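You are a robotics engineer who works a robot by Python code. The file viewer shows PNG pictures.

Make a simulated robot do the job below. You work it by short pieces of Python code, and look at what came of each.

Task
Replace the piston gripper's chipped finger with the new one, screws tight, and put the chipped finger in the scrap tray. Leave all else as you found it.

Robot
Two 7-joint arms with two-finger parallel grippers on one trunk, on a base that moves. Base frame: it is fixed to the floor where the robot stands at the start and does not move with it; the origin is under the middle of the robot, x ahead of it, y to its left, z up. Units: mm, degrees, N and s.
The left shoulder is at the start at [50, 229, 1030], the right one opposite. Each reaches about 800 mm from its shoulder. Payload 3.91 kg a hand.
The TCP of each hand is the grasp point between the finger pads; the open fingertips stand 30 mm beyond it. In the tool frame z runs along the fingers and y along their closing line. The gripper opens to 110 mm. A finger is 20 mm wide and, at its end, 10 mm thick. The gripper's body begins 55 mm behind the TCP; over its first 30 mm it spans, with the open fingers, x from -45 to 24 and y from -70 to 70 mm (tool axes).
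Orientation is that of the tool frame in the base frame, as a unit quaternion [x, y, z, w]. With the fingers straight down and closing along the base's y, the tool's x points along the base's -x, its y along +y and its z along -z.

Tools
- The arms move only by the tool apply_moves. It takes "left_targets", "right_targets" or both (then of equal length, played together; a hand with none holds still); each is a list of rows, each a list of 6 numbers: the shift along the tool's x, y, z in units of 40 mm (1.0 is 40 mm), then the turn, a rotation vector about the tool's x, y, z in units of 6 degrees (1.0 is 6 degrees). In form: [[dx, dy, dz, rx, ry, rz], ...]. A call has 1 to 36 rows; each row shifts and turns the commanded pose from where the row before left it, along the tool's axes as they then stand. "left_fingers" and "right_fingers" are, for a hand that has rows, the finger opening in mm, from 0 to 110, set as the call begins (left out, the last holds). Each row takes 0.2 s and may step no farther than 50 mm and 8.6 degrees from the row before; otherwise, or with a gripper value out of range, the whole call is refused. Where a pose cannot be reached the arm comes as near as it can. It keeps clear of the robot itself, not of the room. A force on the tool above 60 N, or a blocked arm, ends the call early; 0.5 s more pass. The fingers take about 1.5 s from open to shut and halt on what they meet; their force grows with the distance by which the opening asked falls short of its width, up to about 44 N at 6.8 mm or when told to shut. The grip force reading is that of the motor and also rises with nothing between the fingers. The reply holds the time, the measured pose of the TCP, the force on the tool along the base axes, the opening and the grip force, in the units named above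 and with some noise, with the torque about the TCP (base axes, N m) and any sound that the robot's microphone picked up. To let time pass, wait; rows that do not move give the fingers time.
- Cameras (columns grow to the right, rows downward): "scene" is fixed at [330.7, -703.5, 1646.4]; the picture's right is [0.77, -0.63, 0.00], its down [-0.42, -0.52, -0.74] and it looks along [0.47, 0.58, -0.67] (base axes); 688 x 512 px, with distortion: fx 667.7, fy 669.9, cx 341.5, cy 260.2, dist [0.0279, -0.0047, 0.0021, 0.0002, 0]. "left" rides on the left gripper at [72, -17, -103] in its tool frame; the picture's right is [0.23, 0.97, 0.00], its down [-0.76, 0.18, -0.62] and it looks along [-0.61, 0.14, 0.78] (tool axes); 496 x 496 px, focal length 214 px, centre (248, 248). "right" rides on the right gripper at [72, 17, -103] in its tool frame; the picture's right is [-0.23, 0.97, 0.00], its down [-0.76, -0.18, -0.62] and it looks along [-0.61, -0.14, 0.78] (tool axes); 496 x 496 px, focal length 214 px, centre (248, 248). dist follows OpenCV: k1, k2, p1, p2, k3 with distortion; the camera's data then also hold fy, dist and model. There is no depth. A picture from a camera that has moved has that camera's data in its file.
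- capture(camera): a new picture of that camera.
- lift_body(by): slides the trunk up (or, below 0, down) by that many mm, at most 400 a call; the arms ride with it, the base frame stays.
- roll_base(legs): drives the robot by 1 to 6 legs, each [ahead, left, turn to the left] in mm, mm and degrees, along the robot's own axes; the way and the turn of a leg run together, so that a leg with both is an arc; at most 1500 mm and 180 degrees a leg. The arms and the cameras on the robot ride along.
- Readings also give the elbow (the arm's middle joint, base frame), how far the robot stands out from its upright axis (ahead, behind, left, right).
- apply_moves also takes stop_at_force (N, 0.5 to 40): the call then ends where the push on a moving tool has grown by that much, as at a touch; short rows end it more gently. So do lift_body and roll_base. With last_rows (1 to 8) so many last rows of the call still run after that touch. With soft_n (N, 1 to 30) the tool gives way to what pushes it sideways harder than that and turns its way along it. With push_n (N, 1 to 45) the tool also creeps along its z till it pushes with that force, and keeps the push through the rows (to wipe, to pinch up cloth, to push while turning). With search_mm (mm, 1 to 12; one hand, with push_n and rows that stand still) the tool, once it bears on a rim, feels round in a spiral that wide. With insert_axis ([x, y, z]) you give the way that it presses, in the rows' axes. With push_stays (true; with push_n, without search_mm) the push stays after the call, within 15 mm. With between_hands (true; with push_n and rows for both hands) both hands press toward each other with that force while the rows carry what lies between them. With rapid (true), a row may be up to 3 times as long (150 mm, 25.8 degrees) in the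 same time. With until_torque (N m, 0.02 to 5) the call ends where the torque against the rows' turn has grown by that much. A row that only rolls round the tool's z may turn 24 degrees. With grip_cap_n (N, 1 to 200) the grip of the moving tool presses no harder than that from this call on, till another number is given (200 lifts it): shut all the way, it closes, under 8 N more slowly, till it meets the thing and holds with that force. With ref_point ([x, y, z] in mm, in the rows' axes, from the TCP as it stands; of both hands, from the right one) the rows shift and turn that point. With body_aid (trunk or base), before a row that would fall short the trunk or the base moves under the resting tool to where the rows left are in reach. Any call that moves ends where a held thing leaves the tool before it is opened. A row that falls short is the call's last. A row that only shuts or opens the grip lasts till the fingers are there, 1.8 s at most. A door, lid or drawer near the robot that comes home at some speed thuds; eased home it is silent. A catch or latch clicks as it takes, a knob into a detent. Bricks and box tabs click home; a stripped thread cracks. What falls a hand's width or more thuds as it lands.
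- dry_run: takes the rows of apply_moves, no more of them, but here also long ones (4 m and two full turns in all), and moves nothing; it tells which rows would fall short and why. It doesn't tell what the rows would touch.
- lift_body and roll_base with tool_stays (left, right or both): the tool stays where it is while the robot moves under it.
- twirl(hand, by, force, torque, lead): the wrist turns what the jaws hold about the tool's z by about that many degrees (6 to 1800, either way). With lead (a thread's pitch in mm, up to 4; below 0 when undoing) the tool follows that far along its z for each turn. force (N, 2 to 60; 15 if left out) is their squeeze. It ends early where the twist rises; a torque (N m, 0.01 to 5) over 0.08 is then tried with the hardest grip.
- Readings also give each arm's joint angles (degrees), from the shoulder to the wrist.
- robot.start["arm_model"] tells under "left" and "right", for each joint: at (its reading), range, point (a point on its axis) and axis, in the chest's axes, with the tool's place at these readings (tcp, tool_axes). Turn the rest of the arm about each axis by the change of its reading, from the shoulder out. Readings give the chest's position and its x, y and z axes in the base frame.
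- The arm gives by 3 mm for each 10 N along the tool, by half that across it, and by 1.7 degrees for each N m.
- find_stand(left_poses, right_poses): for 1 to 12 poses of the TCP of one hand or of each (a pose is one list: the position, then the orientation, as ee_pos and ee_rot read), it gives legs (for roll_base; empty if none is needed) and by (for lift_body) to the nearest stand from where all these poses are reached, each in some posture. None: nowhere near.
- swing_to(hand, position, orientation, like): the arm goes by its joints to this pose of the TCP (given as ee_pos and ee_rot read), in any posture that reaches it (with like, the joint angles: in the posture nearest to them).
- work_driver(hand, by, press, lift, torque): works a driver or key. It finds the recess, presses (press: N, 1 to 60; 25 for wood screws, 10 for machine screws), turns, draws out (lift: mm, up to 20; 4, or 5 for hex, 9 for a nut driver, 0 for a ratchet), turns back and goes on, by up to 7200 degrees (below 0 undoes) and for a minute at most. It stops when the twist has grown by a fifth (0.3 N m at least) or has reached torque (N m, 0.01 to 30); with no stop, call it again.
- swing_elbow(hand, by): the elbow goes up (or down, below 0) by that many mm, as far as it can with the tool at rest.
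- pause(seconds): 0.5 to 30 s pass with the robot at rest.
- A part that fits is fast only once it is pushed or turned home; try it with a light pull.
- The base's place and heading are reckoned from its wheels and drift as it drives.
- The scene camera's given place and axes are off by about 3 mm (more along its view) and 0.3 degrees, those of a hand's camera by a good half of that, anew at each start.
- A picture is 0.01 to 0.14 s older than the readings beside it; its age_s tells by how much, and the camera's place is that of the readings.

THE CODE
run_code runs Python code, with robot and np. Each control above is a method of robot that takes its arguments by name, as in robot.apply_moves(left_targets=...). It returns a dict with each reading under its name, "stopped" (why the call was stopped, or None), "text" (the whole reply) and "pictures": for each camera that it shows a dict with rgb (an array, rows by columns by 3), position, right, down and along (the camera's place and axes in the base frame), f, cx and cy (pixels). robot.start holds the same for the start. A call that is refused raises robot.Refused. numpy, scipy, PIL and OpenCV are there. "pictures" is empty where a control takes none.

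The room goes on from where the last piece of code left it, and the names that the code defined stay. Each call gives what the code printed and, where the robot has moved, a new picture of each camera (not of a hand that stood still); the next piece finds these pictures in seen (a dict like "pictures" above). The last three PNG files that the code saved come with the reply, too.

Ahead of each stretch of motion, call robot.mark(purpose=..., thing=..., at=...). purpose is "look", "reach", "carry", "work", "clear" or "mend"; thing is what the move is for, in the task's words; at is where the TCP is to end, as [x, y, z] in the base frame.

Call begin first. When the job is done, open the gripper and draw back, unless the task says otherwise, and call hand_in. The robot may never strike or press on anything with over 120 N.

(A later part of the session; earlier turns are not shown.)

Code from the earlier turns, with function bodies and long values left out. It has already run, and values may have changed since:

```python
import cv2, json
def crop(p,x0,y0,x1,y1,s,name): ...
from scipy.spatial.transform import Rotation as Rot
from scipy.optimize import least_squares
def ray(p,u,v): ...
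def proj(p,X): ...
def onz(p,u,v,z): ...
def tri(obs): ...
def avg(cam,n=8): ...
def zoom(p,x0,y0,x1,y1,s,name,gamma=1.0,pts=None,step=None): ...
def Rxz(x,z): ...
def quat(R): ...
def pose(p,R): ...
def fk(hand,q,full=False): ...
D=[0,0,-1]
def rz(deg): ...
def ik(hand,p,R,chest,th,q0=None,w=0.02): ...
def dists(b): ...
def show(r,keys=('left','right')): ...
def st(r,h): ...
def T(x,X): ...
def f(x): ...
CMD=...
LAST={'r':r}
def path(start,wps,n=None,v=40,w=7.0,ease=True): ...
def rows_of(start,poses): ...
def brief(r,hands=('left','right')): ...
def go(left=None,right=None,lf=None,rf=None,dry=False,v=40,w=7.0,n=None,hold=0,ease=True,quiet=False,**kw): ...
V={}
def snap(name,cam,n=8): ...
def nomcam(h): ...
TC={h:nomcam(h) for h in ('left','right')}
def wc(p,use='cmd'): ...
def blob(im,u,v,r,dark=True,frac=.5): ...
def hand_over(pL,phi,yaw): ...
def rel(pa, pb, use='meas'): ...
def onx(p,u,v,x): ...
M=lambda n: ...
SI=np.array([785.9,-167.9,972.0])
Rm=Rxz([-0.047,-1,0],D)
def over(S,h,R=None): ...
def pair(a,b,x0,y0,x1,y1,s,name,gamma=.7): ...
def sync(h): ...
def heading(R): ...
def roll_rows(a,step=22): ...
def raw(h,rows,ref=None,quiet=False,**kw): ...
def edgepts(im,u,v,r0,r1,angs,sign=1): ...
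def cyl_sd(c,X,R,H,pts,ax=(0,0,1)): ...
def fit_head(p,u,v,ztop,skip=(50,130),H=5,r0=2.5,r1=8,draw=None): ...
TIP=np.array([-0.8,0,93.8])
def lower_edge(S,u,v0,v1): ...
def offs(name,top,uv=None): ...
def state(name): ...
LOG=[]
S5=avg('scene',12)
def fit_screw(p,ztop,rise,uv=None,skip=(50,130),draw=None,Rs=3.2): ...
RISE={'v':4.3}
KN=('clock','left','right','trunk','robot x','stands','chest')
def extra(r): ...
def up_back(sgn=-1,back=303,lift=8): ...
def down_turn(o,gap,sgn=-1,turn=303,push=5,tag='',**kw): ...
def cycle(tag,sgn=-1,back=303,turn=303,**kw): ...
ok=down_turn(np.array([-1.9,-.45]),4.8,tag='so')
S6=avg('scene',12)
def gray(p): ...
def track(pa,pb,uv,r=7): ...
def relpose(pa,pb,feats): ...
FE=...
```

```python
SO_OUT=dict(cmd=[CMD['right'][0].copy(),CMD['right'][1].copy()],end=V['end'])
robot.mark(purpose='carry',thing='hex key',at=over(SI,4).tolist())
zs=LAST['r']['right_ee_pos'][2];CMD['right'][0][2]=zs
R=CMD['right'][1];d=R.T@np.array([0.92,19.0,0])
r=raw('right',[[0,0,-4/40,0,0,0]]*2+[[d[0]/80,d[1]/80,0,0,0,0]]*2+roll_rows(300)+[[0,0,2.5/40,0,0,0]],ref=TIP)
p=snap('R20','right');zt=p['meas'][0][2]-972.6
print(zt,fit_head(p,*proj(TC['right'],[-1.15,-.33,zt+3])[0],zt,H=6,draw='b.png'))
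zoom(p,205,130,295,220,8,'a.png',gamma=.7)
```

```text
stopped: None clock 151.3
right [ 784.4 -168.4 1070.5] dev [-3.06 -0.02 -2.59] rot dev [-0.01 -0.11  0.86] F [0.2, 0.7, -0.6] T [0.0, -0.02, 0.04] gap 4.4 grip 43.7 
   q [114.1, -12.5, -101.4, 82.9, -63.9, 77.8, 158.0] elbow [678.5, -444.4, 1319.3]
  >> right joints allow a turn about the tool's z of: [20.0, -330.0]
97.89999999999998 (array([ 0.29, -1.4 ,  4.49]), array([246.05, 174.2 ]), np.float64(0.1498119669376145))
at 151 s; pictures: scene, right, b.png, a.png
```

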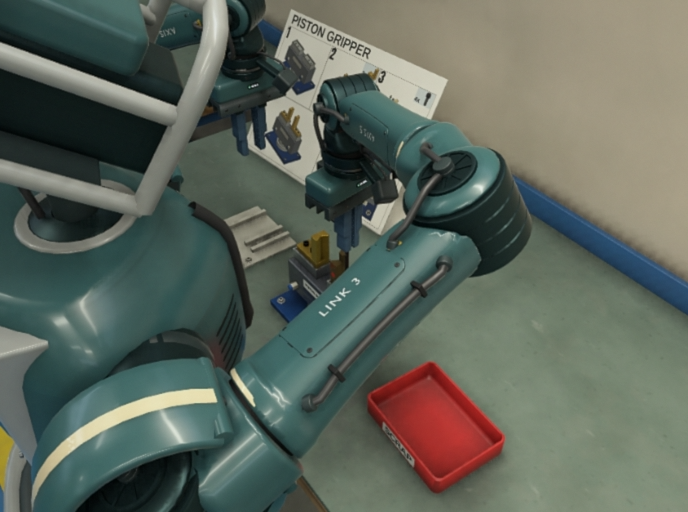

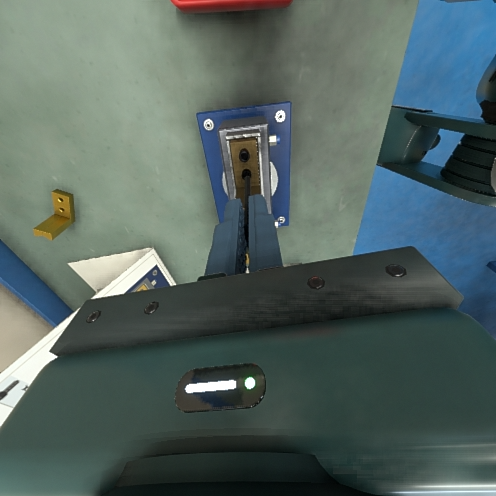

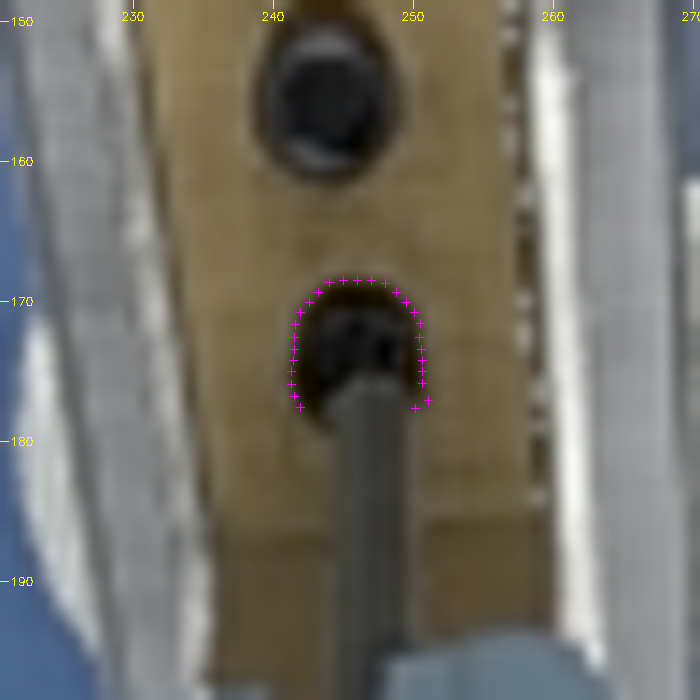

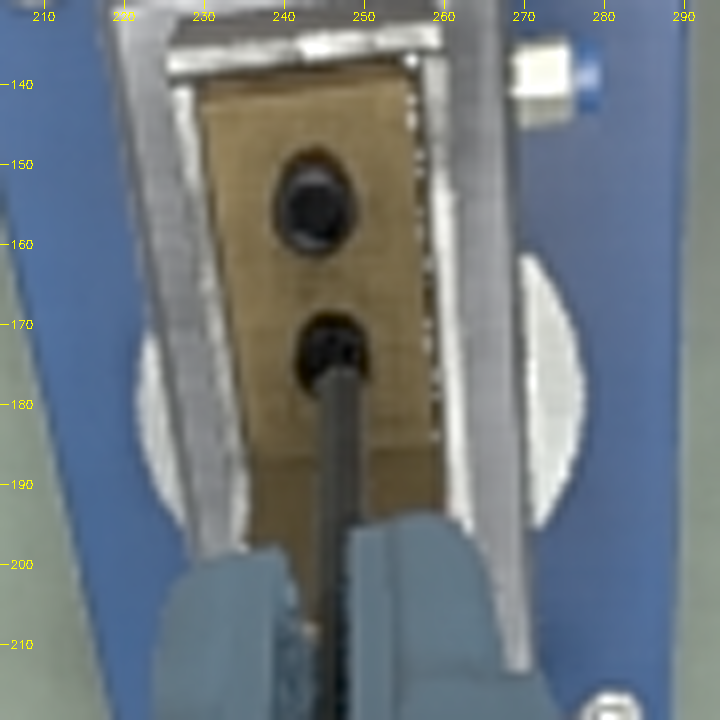

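```python
robot.mark(purpose='work',thing="chipped finger's inner screw",at=over(SI,-3).tolist())
sync('right')
r=raw('right',[[1.35/40,-1.05/40,1.5/40,0,0,0],[0,0,1.8/40,0,0,0]],quiet=True)
p=snap('R21','right');zt=p['meas'][0][2]-972.6
print(zt,fit_head(p,*proj(TC['right'],[-1.15,-.33,zt+3])[0],zt,H=6),r['right_force'])
r=raw('right',[[0,0,0,0,0,-4/6]]*20,ref=TIP,push_n=10,until_torque=0.3)
print(heading(st(r,'right')[1]))
p=snap('R22','right');print(fit_head(p,247.4,177.6,91,H=6))
```

```text
95.69999999999993 (array([-1.36, -0.5 ,  4.73]), array([247.35, 176.47]), np.float64(0.10022134072207856)) [-0.3, -0.2, -0.1]
stopped: None clock 156.4
right [ 788.4 -167.9 1063.8] dev [ 2.13  1.07 -3.4 ] rot dev [-0.01 -0.13  0.06] F [-0.7, -0.6, 9.2] T [-0.08, 0.02, -0.02] gap 4.4 grip 44.1 
   q [106.5, -11.8, -95.9, 82.6, -72.7, 83.4, 80.5] elbow [692.0, -450.6, 1280.3]
  >> right joints allow a turn about the tool's z of: [100.0, -250.0]
-5.730479986079524
(array([-1.34, -0.33,  4.6 ]), array([247.51, 178.21]), np.float64(0.1710971134616034))
at 156 s; pictures: scene, right
```

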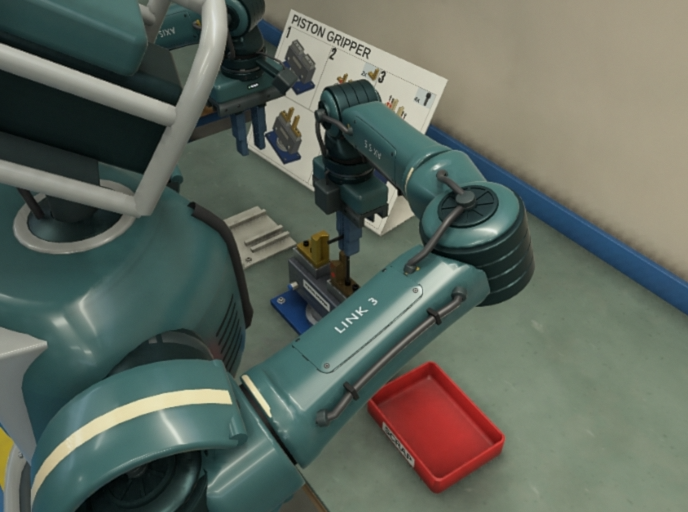

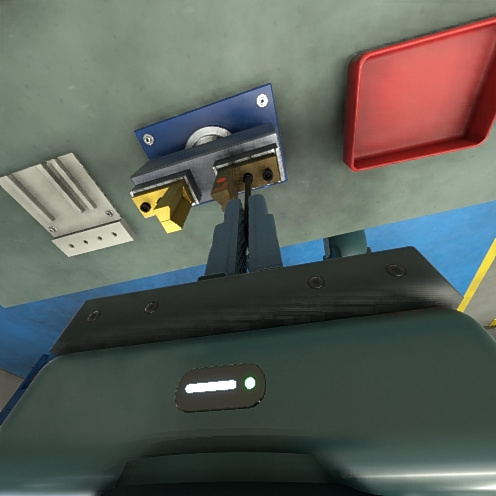

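```python
CMD['right'][0][2]=1063.8
r=raw('right',[[0,0,0,0,0,-3/6]]*10+[[0]*6]*2,ref=TIP,push_n=8,until_torque=0.1)
print(heading(st(r,'right')[1]))
```

```text
stopped: None clock 158.9
right [ 788.  -167.6 1063.9] dev [1.79 0.96 0.1 ] rot dev [ 0.27 -0.4   0.03] F [0.7, 0.2, 9.9] T [-0.01, -0.05, -0.02] gap 4.4 grip 43.9 
   q [104.5, -11.6, -93.9, 82.9, -75.2, 85.2, 51.2] elbow [692.3, -452.0, 1275.2]
  >> right joints allow a turn about the tool's z of: [130.0, -220.0]
24.237800050796515
at 159 s; pictures: scene, right
```

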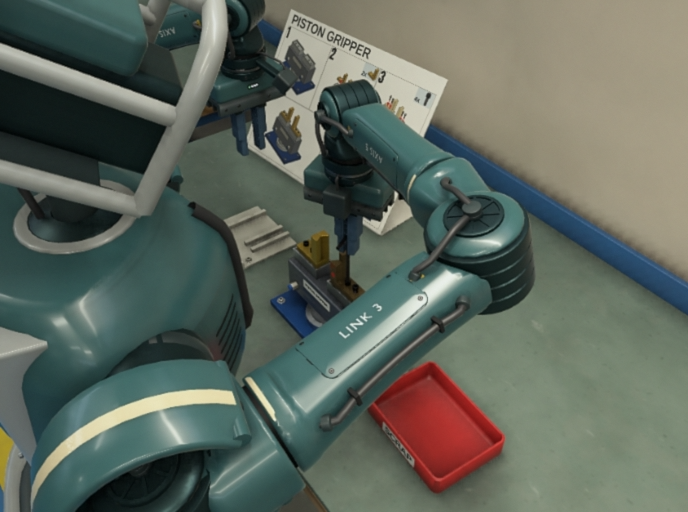

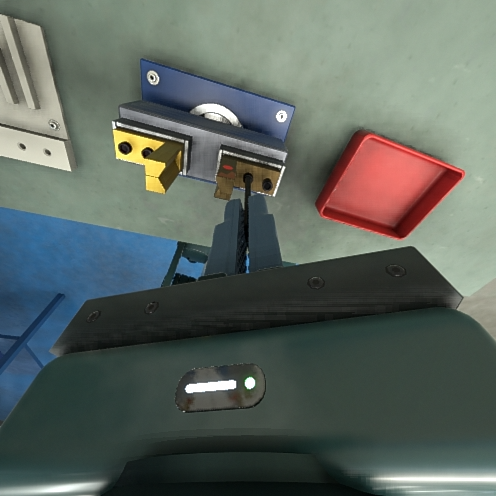

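```python
r=raw('right',roll_rows(-190,20)+[[0]*6],ref=TIP,push_n=5)
p=snap('R23','right');RISE['v']=0.75
FE2=[]
ca=wc(V['R16'],'meas');cb=wc(p,'meas')
for u,v,z in FE:
    if (u,v)==(265.5,185): continue
    q=proj(cb,onz(ca,u,v,z))[0]
    if 15<q[0]<480: FE2.append((q[0],q[1],z))
for i in range(4):
    if not cycle('si'): break
    print('   rise',relpose(V['R23'],V['end'],FE2))
zoom(V['end'],205,130,295,220,8,'b.png',gamma=.7)
```

```text
stopped: None clock 161.6
right [ 786.1 -168.4 1063.7] dev [ 1.28  0.94 -0.11] rot dev [ 0.15  0.04 -0.02] F [-0.4, -0.1, 5.2] T [-0.05, 0.05, 0.0] gap 4.4 grip 44.3 
   q [96.4, -11.5, -86.2, 83.1, -83.9, 93.6, -137.2] elbow [699.8, -454.9, 1238.3]
  >> right joints allow a turn about the tool's z of: [320.0, -30.0]
si gap 6.8 off [0.05 0.29] | down F 3.1 z 1064.4 | end [-0.25 -0.09] z 1065.8 F [-0.9, 0.2, 5.3] T [-0.03, 0.14, 0.02] j7 -137.7 []
   rise (array([-0.15,  0.09,  0.9 , -0.1 ,  0.16,  0.31]), np.float64(0.12037299439250732))
si gap 5.2 off [-0.41  0.06] | down F 1.0 z 1067.7 | end [-0.3  -0.17] z 1066.2 F [-1.1, -0.4, 5.1] T [0.02, 0.02, -0.03] j7 -137.4 []
   rise (array([ 0.03,  0.25,  1.72, -0.17, -0.09,  0.24]), np.float64(0.12878306835919742))
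si gap 5.3 off [-0.06 -0.73] | down F 2.2 z 1064.3 | end [-0.34 -0.3 ] z 1066.3 F [-0.2, -2.3, 6.0] T [-0.16, 0.1, -0.05] j7 -137.3 []
   rise (array([-0.17,  0.26,  2.52, -0.58,  0.03, -0.05]), np.float64(0.1727453620134722))
si gap 5.7 off [0.02 0.39] | down F 4.5 z 1069.8 | end [-0.31 -0.45] z 1067.0 F [-0.3, -1.8, 4.4] T [-0.15, 0.07, -0.02] j7 -138.0 []
   rise (array([-0.09,  0.4 ,  3.27, -0.42,  0.17,  0.42]), np.float64(0.12004398874224788))
at 197 s; pictures: scene, right, b.png
```

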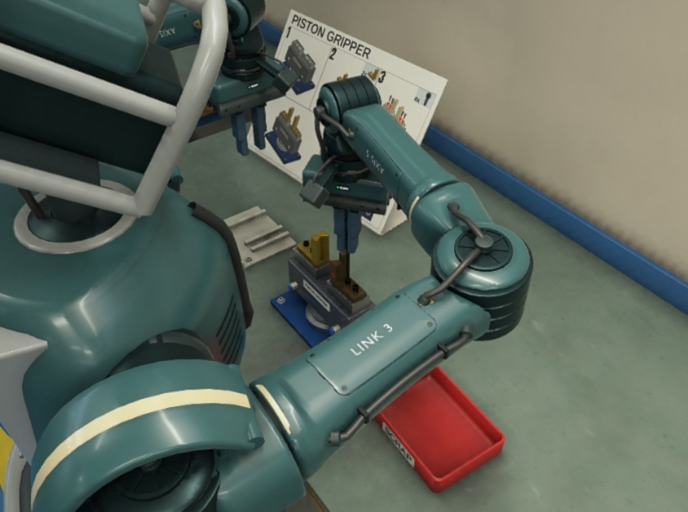

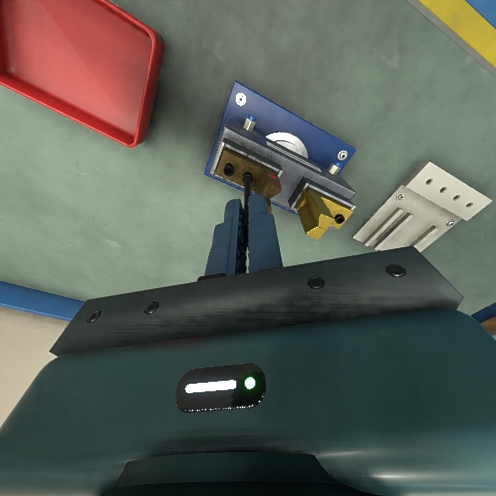

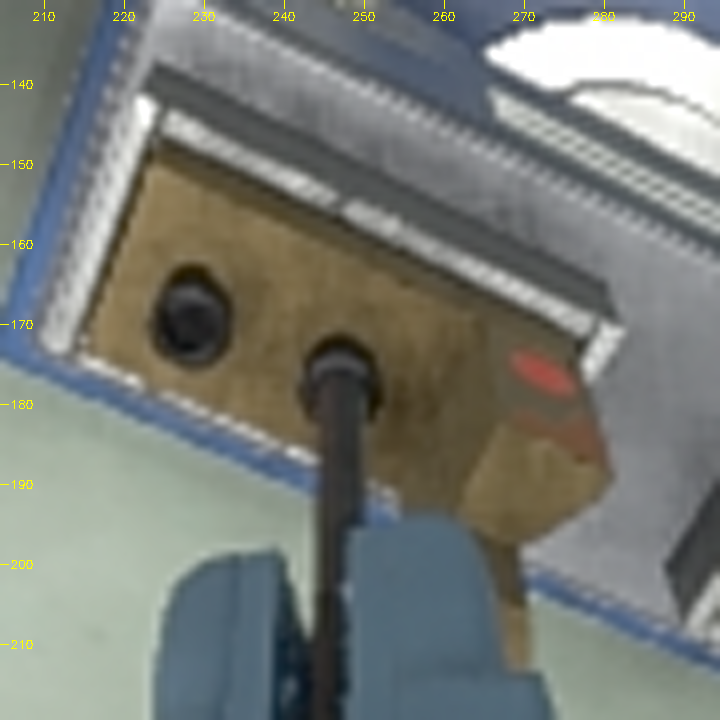

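```python
cycle('si');print('   rise',relpose(V['R23'],V['end'],FE2))
S7=avg('scene',12);pair(S6,S7,335,262,375,305,14,'a.png')
```

```text
si gap 6.4 off [ 0.73 -0.53] | down F 5.0 z 1066.8 | end [-0.04 -0.09] z 1068.0 F [-0.4, 0.6, 5.9] T [0.07, 0.07, 0.04] j7 -138.1 []
   rise (array([0.24, 0.23, 4.24, 0.3 , 0.4 , 0.39]), np.float64(0.1438256531259485))
at 206 s; pictures: scene, a.png
```

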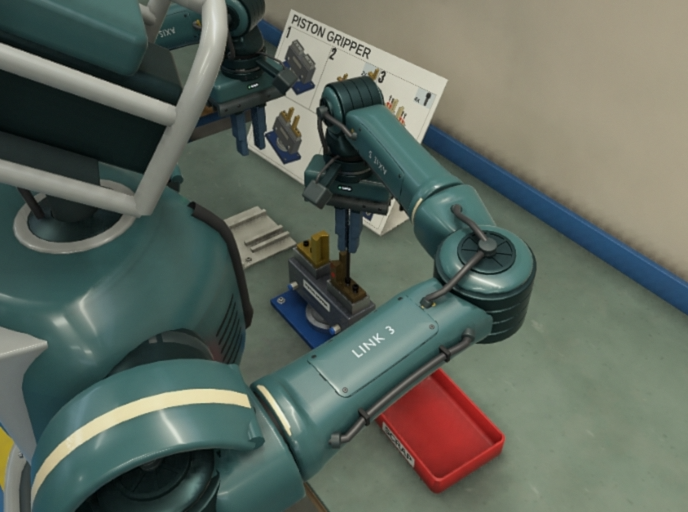

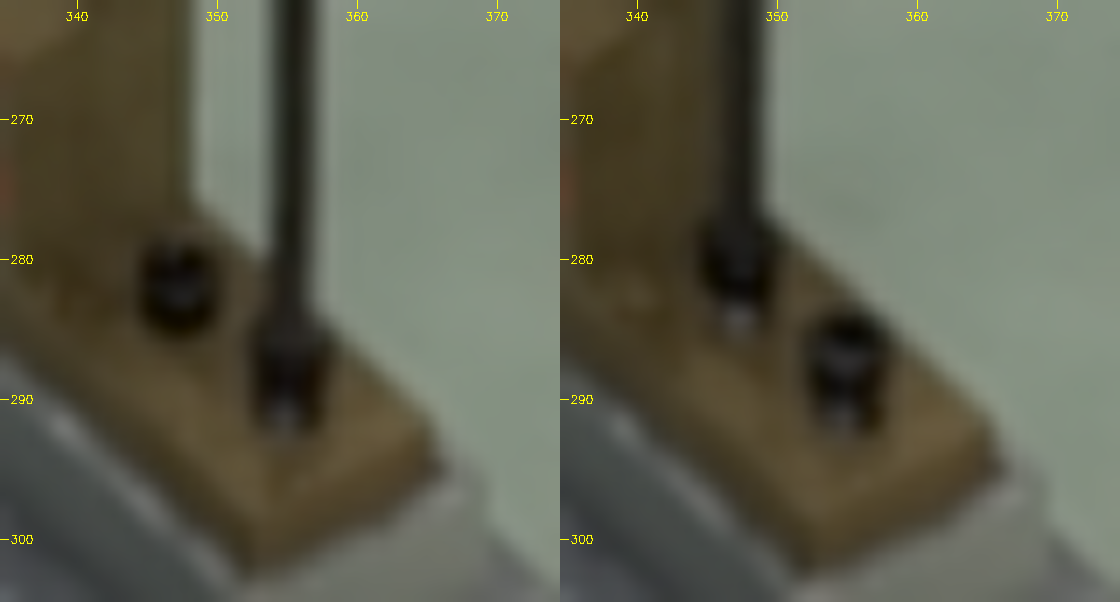

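```python
def track2(pa,pb,uva,uvb,r=7,sr=4):
    a=gray(pa).astype(np.float32);b=gray(pb).astype(np.float32);out=[];s=6
    for (u,v),(ub,vb) in zip(uva,uvb):
        u0,v0=int(round(u)),int(round(v));u1,v1=int(round(ub)),int(round(vb))
        T=cv2.resize(a[v0-r:v0+r+1,u0-r:u0+r+1],None,fx=s,fy=s,interpolation=cv2.INTER_CUBIC)
        m=r+sr;I=cv2.resize(b[v1-m:v1+m+1,u1-m:u1+m+1],None,fx=s,fy=s,interpolation=cv2.INTER_CUBIC)
        C=cv2.matchTemplate(I,T,cv2.TM_CCOEFF_NORMED);j,i=np.unravel_index(C.argmax(),C.shape)
        j=min(max(j,1),C.shape[0]-2);i=min(max(i,1),C.shape[1]-2)
        dx=(C[j,i-1]-C[j,i+1])/(2*(C[j,i-1]-2*C[j,i]+C[j,i+1]));dy=(C[j-1,i]-C[j+1,i])/(2*(C[j-1,i]-2*C[j,i]+C[j+1,i]))
        out.append((u-u0+u1+(i+dx)/s-sr,v-v0+v1+(j+dy)/s-sr,C[j,i]))
    return np.array(out)
def relpose2(pa,pb,X,ref=None,verbose=False):
    ref=TIP if ref is None else ref
    ua=proj(wc(pa,'meas'),X);ub=proj(wc(pb,'meas'),X);ok=(np.minimum(ua,ub).min(1)>13)&(np.maximum(ua,ub).max(1)<482)
    tr=track2(pa,pb,ua[ok],ub[ok]);g=tr[:,2]>.85;X=X[ok][g];uv=tr[g,:2]
    t0,R0=pa['meas'];tip0=t0+R0@ref;t1,R1=pb['meas']
    def f(x):
        R=Rot.from_rotvec(np.radians(x[3:])).as_matrix()@R1;t=tip0+x[:3]-R@ref
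        return (proj(wc(dict(m=(t,R),cam=pa['cam'],rgb=None),'m'),X)-uv).ravel()
    s=least_squares(f,np.r_[t1+R1@ref-tip0,0,0,0],loss='soft_l1',f_scale=.1)
    if verbose: print(s.fun.reshape(-1,2))
    return s.x,np.median(np.abs(s.fun)),len(X)
XF=np.array([onz(wc(V['R16'],'meas'),u,v,z) for u,v,z in FE if (u,v)!=(265.5,185)])
print(relpose2(SO_OUT['end'],V['end'],XF));print(relpose2(V['R16'],V['R23'],XF));print(relpose2(V['R16'],SO_OUT['end'],XF));print(relpose2(V['R23'],V['end'],XF))
```

```text
(array([ 1.49, 17.92, -1.55,  0.31,  0.14,  0.17]), np.float64(0.15097244151673195), 16)
(array([ 1.3 , 18.18, -2.15,  0.1 ,  0.22,  0.22]), np.float64(0.12661234388323805), 17)
(array([-0.09,  0.34,  3.41, -0.07,  0.  , -0.07]), np.float64(0.06984460305427831), 19)
(array([ 0.23,  0.25,  4.26,  0.06, -0.03, -0.12]), np.float64(0.08452345796786176), 19)
at 206 s; pictures: none, as the robot has not moved
```

```python
cycle('si');print('   rise',relpose2(V['R23'],V['end'],XF))
```

```text
si gap 5.9 off [-0.84  0.89] | down F 0.4 z 1068.3 | end [-0.02 -0.2 ] z 1067.8 F [0.9, -0.6, 5.7] T [-0.02, -0.01, 0.01] j7 -137.4 []
   rise (array([ 0.41,  0.5 ,  4.55,  0.07, -0.08, -0.11]), np.float64(0.07069716380520674), 19)
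at 214 s; pictures: scene
```

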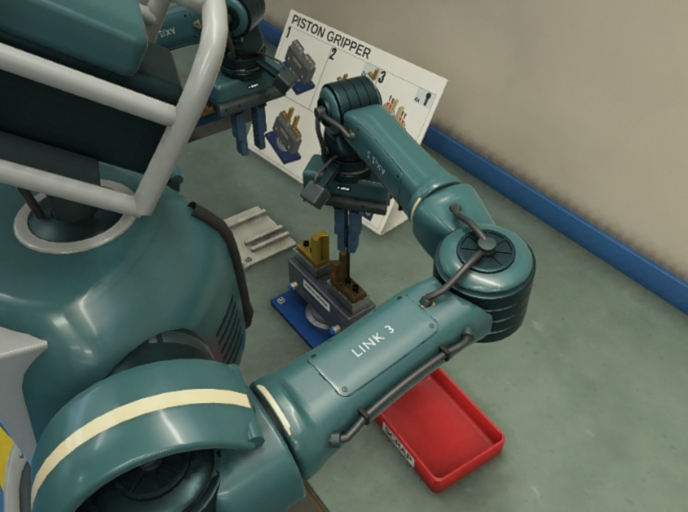

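```python
SI_OUT=dict(cmd=[CMD['right'][0].copy(),CMD['right'][1].copy()],end=V['end'])
sync('right');hR=heading(CMD['right'][1]);print(hR)
robot.mark(purpose='clear',thing='hex key',at=[720,-540,1160])
r=raw('right',[[0,0,-4/40,0,0,0],[0,0,-8/40,0,0,0],[0,0,-12/40,0,0,0]],quiet=True)
RW=np.array([720.,-540,1160]);RRW=Rxz(rz(170)@[1,0,0],D)
kw=dict(right=[(CMD['right'][0]+[0,-40,25],CMD['right'][1]),(RW,RRW)],left=[([786,-150,1085],Rm),([785,-187,1060],Rm),([785,-187,1030],Rm)])
go(dry=True,**kw)
robot.mark(purpose='reach',thing="chipped finger's outer screw",at=[785,-187,1002])
r=go(hold=1,lf=20,v=32,**kw)
p=snap('L11','left')
zoom(p,190,120,320,250,8,'a.png',gamma=.7)
```

```text
-145.55869578698596
12 rows every row is in reach
stopped: None clock 218.6
left [ 782.3 -186.5 1030.1] dev [-2.7  0.5  0.1] rot dev [-0.16  0.   -0.06] F [0.2, -0.5, 0.0] T [-0.01, 0.0, 0.01] gap 19.7 grip 0.1 
   q [104.1, 42.9, -100.6, 126.6, -82.1, 83.1, 7.4] elbow [815.6, 107.2, 1251.5]
right [ 718.  -536.9 1160.5] dev [-2.   3.1  0.5] rot dev [-0.2   0.36  0.36] F [0.6, -0.1, 0.3] T [-0.01, -0.03, 0.02] gap 4.4 grip 43.7 
   q [109.9, 53.2, -84.8, 111.9, -70.4, 105.1, -126.4] elbow [497.6, -722.3, 1269.0]
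  >> left joints allow a turn about the tool's z of: [180.0, -180.0]
  >> right joints allow a turn about the tool's z of: [310.0, -50.0]
at 219 s; pictures: scene, right, left, a.png
```

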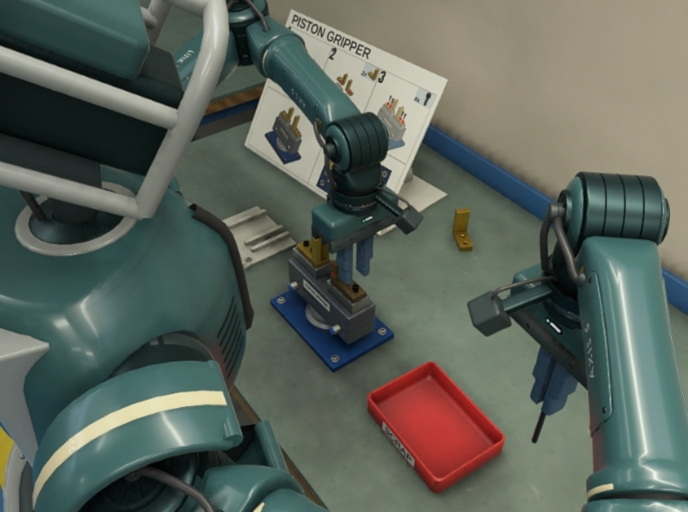

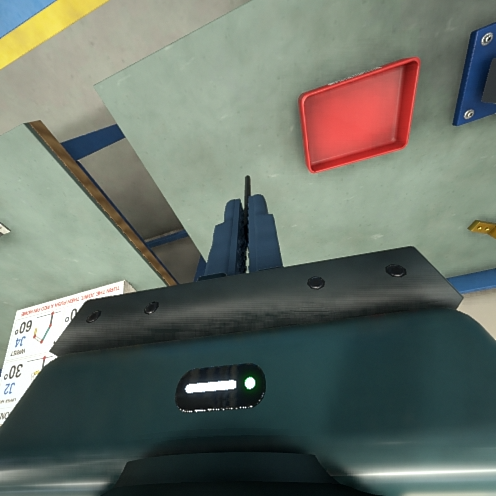

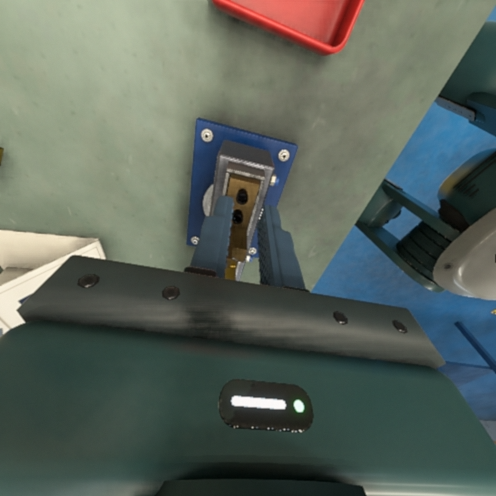

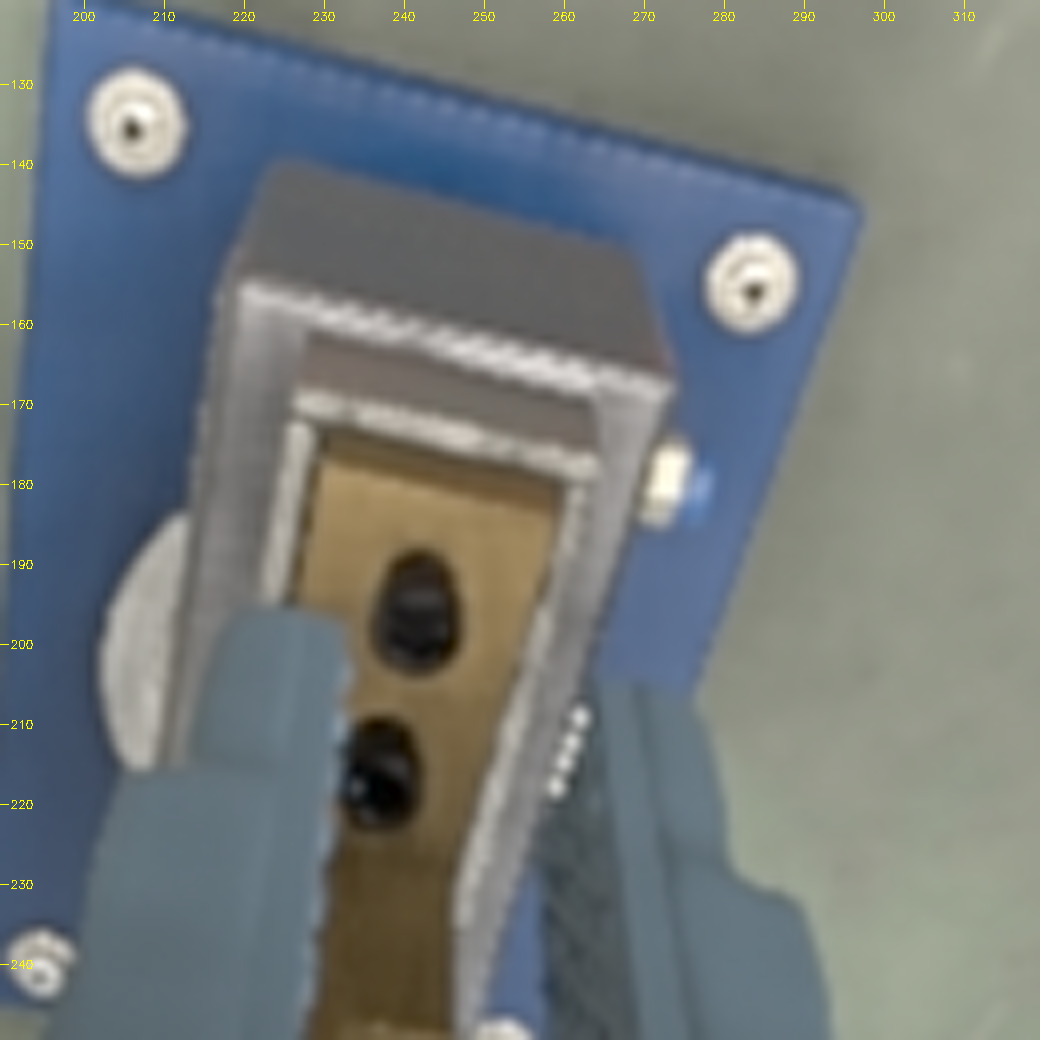

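```python
def fit_screw2(p,uv,ztop,rise,Rs=3.6,skip=None,draw=None,r1=10,freeR=False):
    c=TC[p['cam']];angs=[a for a in range(0,360,8) if not(skip and any(s[0]<=a<=s[1] for s in skip))];u,v=uv
    for it in range(2):
        pts=edgepts(p['rgb'],u,v,3.5,r1,angs);X=onz(c,u,v,ztop+3)
        def f(x):
            a=cyl_sd(c,np.array([x[0],x[1],ztop]),x[2] if freeR else 4.73,6,pts)
            return np.r_[np.minimum(a,cyl_sd(c,np.array([x[0],x[1],ztop+6]),x[3],max(rise,.01),pts)),.01*(x[2]-4.73),.01*(x[3]-Rs)]
        s=least_squares(f,[X[0],X[1],4.73,Rs],loss='soft_l1',f_scale=.15);u,v=proj(c,[s.x[0],s.x[1],ztop+3])[0]
    if draw: zoom(p,int(u)-20,int(v)-20,int(u)+20,int(v)+20,16,draw,gamma=.7,pts=pts)
    return s.x,np.median(np.abs(s.fun))
p=V['L11'];c=TC['left']
for zt in (51,52.4,54):
    print(zt,fit_screw2(p,(241.6,197),zt,5,draw='a.png',freeR=True),fit_screw2(p,(237,217.5),zt,5,skip=[(130,240)],freeR=True))
    F=np.array([onz(c,u,v,zt+11) for u,v in [(229.3,177),(259.3,183.8),(247.3,229.3),(231,226)]]);print(F,np.linalg.norm(F[0]-F[1]))
    B=np.array([onz(c,*blob(p['rgb'],u,v,10,dark=False)[0],zt+115) for u,v in [(206.6,134.8),(283.4,154.8)]]);print(B,np.linalg.norm(B[0]-B[1]))
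```

```text
51 (array([-0.07, -2.99,  4.48,  3.91]), np.float64(0.07590746271682747)) (array([-18.48,  -2.99,   4.5 ,   3.54]), np.float64(0.1053527590987926))
[[ 10.53 -15.18  62.  ]
 [ 10.55   8.87  62.  ]
 [-33.51   9.29  62.  ]
 [-33.38  -5.89  62.  ]] 24.043026194194184
[[ 12.88 -48.85 166.  ]
 [ 12.28  42.65 166.  ]] 91.50143266929197
52.4 (array([-0.72, -2.89,  4.53,  3.96]), np.float64(0.08091073354535183)) (array([-19.3 ,  -2.87,   4.54,   3.57]), np.float64(0.11864671284200767))
[[ 10.   -15.18  63.4 ]
 [ 10.02   9.07  63.4 ]
 [-34.42   9.49  63.4 ]
 [-34.28  -5.81  63.4 ]] 24.24852214457191
[[ 12.57 -49.03 167.4 ]
 [ 11.97  42.95 167.4 ]] 91.97978220527781
54 (array([-1.46, -2.77,  4.59,  4.01]), np.float64(0.0843284229150072)) (array([-20.24,  -2.76,   4.59,   3.64]), np.float64(0.115605320614236))
[[  9.39 -15.19  65.  ]
 [  9.41   9.3   65.  ]
 [-35.45   9.73  65.  ]
 [-35.32  -5.73  65.  ]] 24.483374659289318
[[ 12.22 -49.23 169.  ]
 [ 11.61  43.29 169.  ]] 92.52646738926164
at 219 s; pictures: a.png
```

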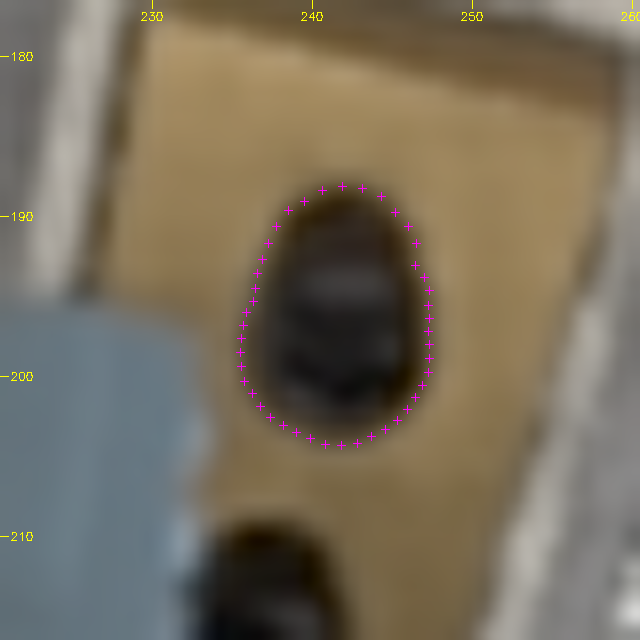

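```python
p0=CMD['left'][0]+Rm@[-0.7,-2.9,0]
r=go(left=[(p0+[0,0,-12],Rm),(p0+[0,0,-28.7],Rm)],v=12,hold=1)
p=snap('L12','left')
for zt in (22.5,24,25.5): print(zt,fit_screw2(p,proj(TC['left'],[0,0,27])[0],zt,5,draw='a.png',freeR=True,r1=12))
zoom(p,190,140,320,270,8,'b.png',gamma=.7)
```

```text
stopped: None clock 219.7
left [ 785.7 -187.  1002.1] dev [-2.23 -0.56  0.8 ] rot dev [ 0.    0.16 -0.06] F [0.1, 0.0, 0.2] T [-0.04, 0.0, 0.02] gap 19.7 grip 0.0 
   q [100.8, 42.4, -103.8, 126.0, -87.1, 80.1, 7.5] elbow [820.9, 109.4, 1241.9]
  >> left joints allow a turn about the tool's z of: [180.0, -160.0]
22.5 (array([0.17, 0.45, 4.53, 3.76]), np.float64(0.10907411625331065))
24 (array([-0.68,  0.62,  4.59,  3.83]), np.float64(0.11033436943944253))
25.5 (array([-1.53,  0.8 ,  4.65,  3.9 ]), np.float64(0.11192508552181835))
at 220 s; pictures: scene, left, a.png, b.png
```

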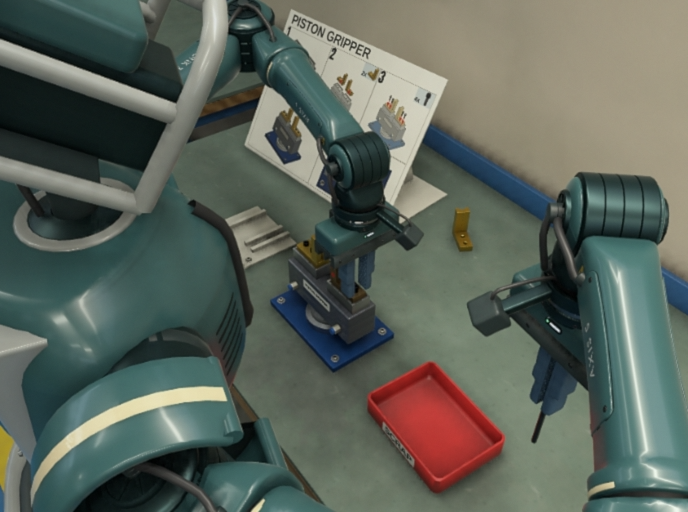

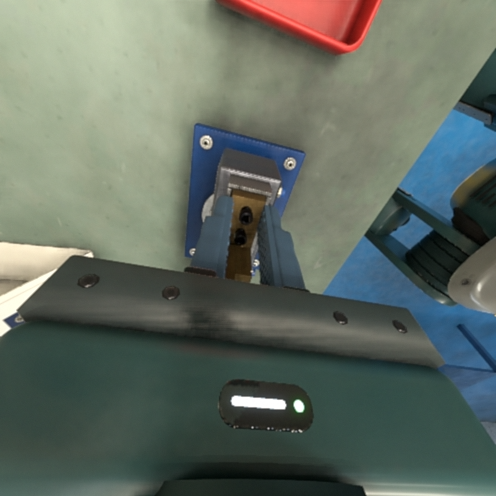

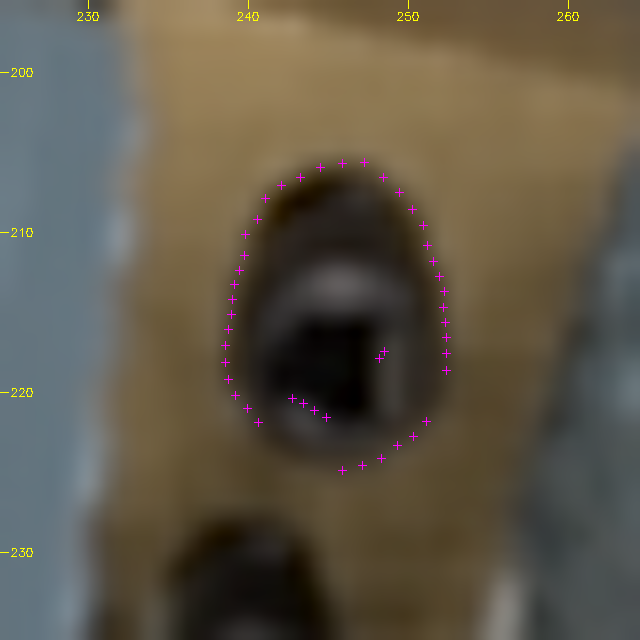

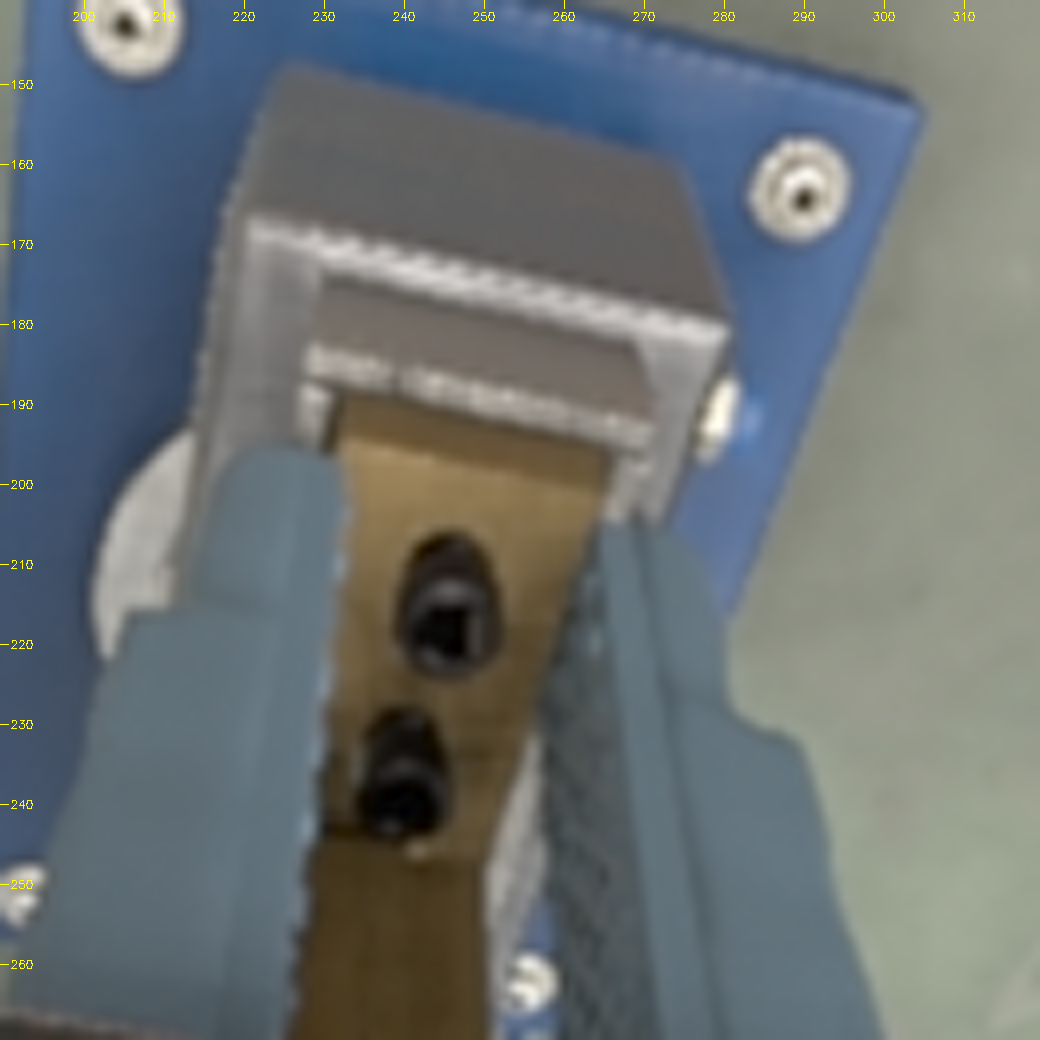

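```python
r=go(left=[(CMD['left'][0],Rm)],n=1,lf=0,grip_cap_n=25)
G_SO=[CMD['left'][0].copy(),st(r,'left')]
p=snap('L13','left');zoom(p,205,170,295,260,10,'a.png',gamma=.7)
robot.mark(purpose='carry',thing="chipped finger's outer screw",at=[733,95,897])
r=go(left=[(CMD['left'][0]+[0,0,24],Rm)],n=5,ease=False,stop_at_force=8)
p=snap('L14','left');zoom(p,205,170,295,260,10,'b.png',gamma=.7)
S8=avg('scene',12);pair(S7,S8,330,255,380,305,11,'c.png')
```

```text
stopped: None clock 220.7
left [ 785.6 -187.  1002.1] dev [-2.33 -0.56  0.8 ] rot dev [ 0.    0.16 -0.06] F [0.1, 0.8, -0.2] T [0.01, -0.03, 0.02] gap 8.5 grip 28.9 
   q [100.8, 42.4, -103.8, 126.0, -87.1, 80.1, 7.5] elbow [820.9, 109.4, 1241.9]
  >> left joints allow a turn about the tool's z of: [180.0, -160.0]
stopped: None clock 222.2
left [ 785.  -187.7 1026.3] dev [-2.93 -1.26  1.  ] rot dev [-0.16  0.   -0.06] F [0.7, 0.6, -0.3] T [0.0, 0.0, -0.01] gap 8.5 grip 28.9 
   q [103.2, 42.8, -101.3, 126.1, -83.3, 82.5, 7.0] elbow [816.9, 109.1, 1253.0]
  >> left joints allow a turn about the tool's z of: [180.0, -180.0]
at 222 s; pictures: scene, left, a.png, b.png, c.png
```

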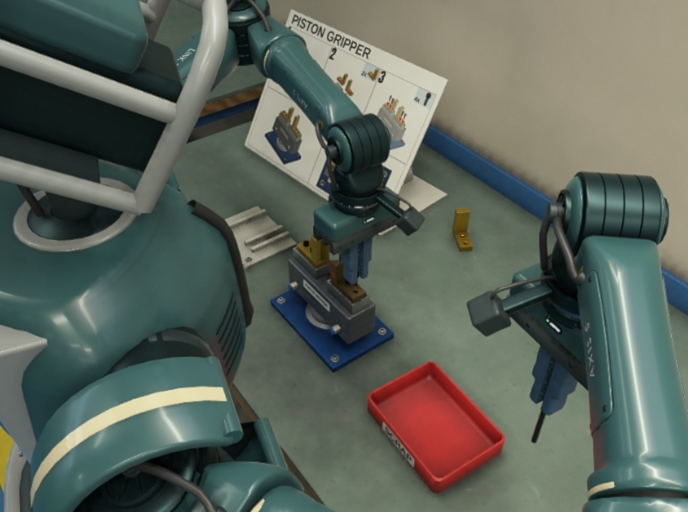

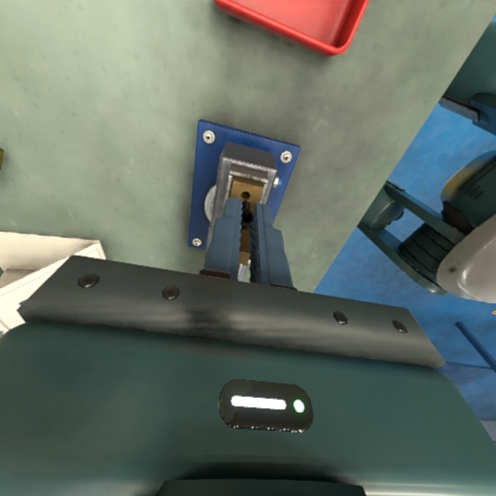

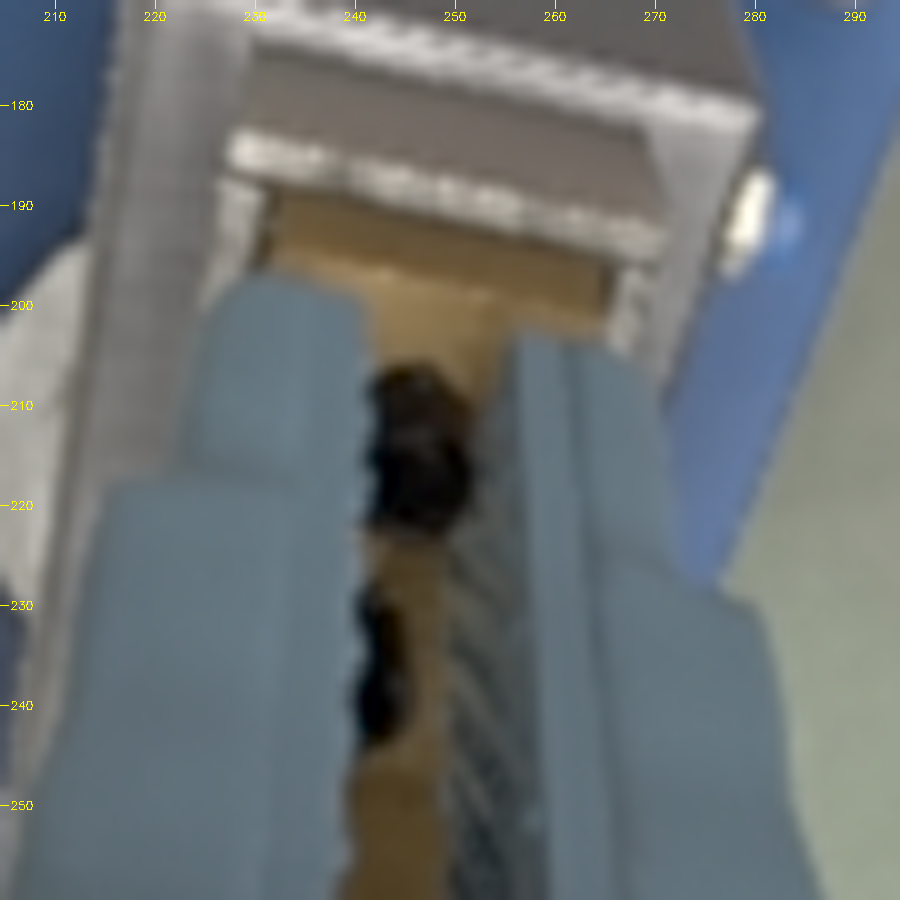

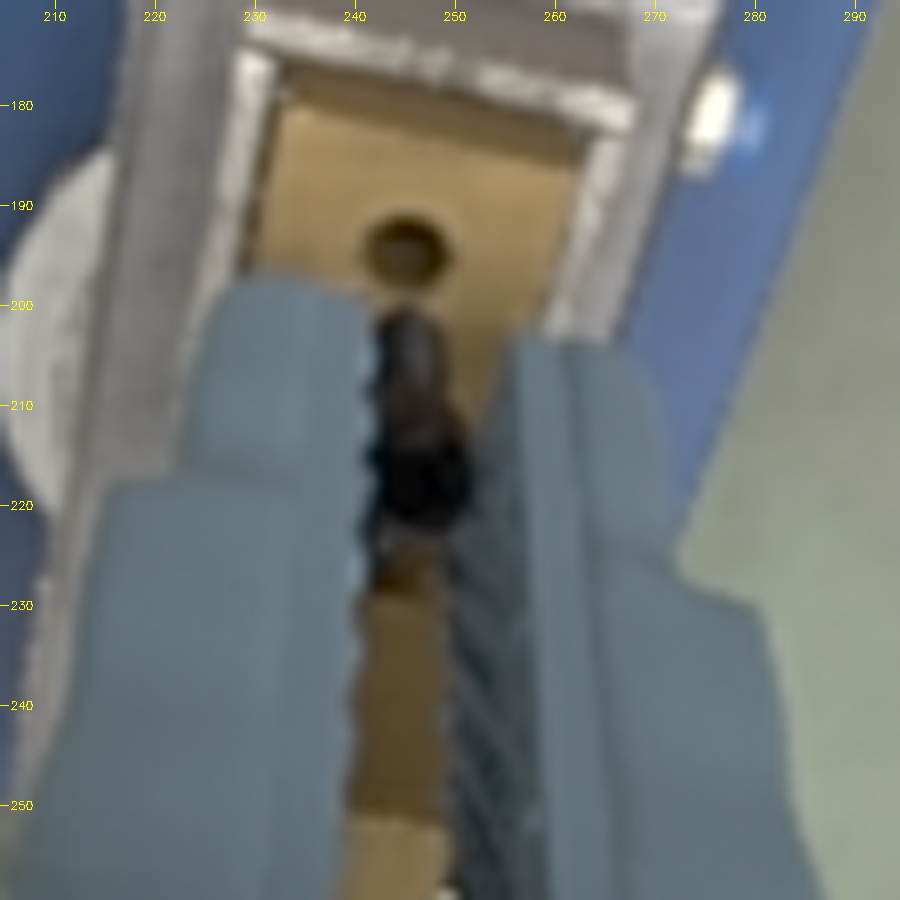

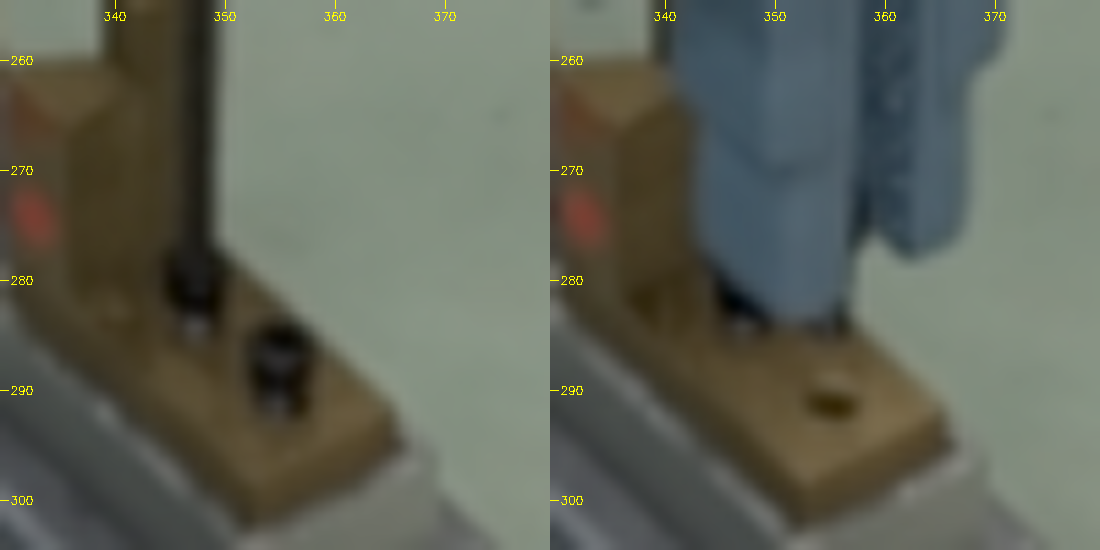

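```python
c=TC['left']
print([(z,proj(c,[1.8,0.6,z])[0]) for z in (42,44,46)])
hp5=[(396.2,155.3),(366.7,202.7),(343.3,239.2),(325,267.5)]
HH=np.array([onz(M('L5'),u,v,863.7) for u,v in hp5]);print(HH,np.linalg.norm(HH[0]-HH[3])/3)
print('hole in L14',[onz(c,245.2,194.7,z) for z in (58,59.7,61)])
H1=HH[0].copy();H2=HH[1].copy()
SC=np.array([-0.7,0.6,44.])
t=H1+[0,0,9]-Rm@SC
kw=dict(left=[([745,-165,1040],Rm),([735,0,1020],Rm),(t+[0,-4,22],Rm),(t,Rm)])
go(dry=True,**kw)
r=go(hold=1,**kw)
p=snap('L15','left');zoom(p,205,150,295,240,10,'a.png',gamma=.8)
```

```text
[(42, array([246.5 , 203.09])), (44, array([246.52, 201.85])), (46, array([246.53, 200.64]))]
[[731.93  94.81 863.7 ]
 [733.22 124.64 863.7 ]
 [735.02 154.62 863.7 ]
 [736.89 183.9  863.7 ]] 29.74472500869032
hole in L14 [array([ 0.84, -0.34, 58.  ]), array([ 0.08, -0.19, 59.7 ]), array([-0.51, -0.07, 61.  ])]
11 rows left hand would fall short: row 4, 5, 6, 7, 8, 9, 10 (row 4: joint 4 at its end (1 is at the shoulder); short by 11.0 mm and 0.0 degrees; another posture of the arm reaches the last pose; with body_aid the robot looks for a place from which the rows are in reach)
stopped: None clock 223.5
left [ 739.2  -97.  1032.2] dev [   6.7  -191.08  115.5 ] rot dev [-0.16  0.   -0.06] F [0.1, -1.6, 0.0] T [0.0, 0.01, 0.02] gap 8.5 grip 28.7 
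   q [105.1, 63.3, -100.4, 144.0, -83.4, 86.2, 4.9] elbow [760.0, 205.1, 1234.5]
  >> left hand out of reach, approached as far as the arm can: row 4 (row 4: joint 4 at its end (1 is at the shoulder); short by 12.0 mm and 0.0 degrees)
  >> left joints allow a turn about the tool's z of: [170.0, -170.0]
at 223 s; pictures: scene, left, a.png
```

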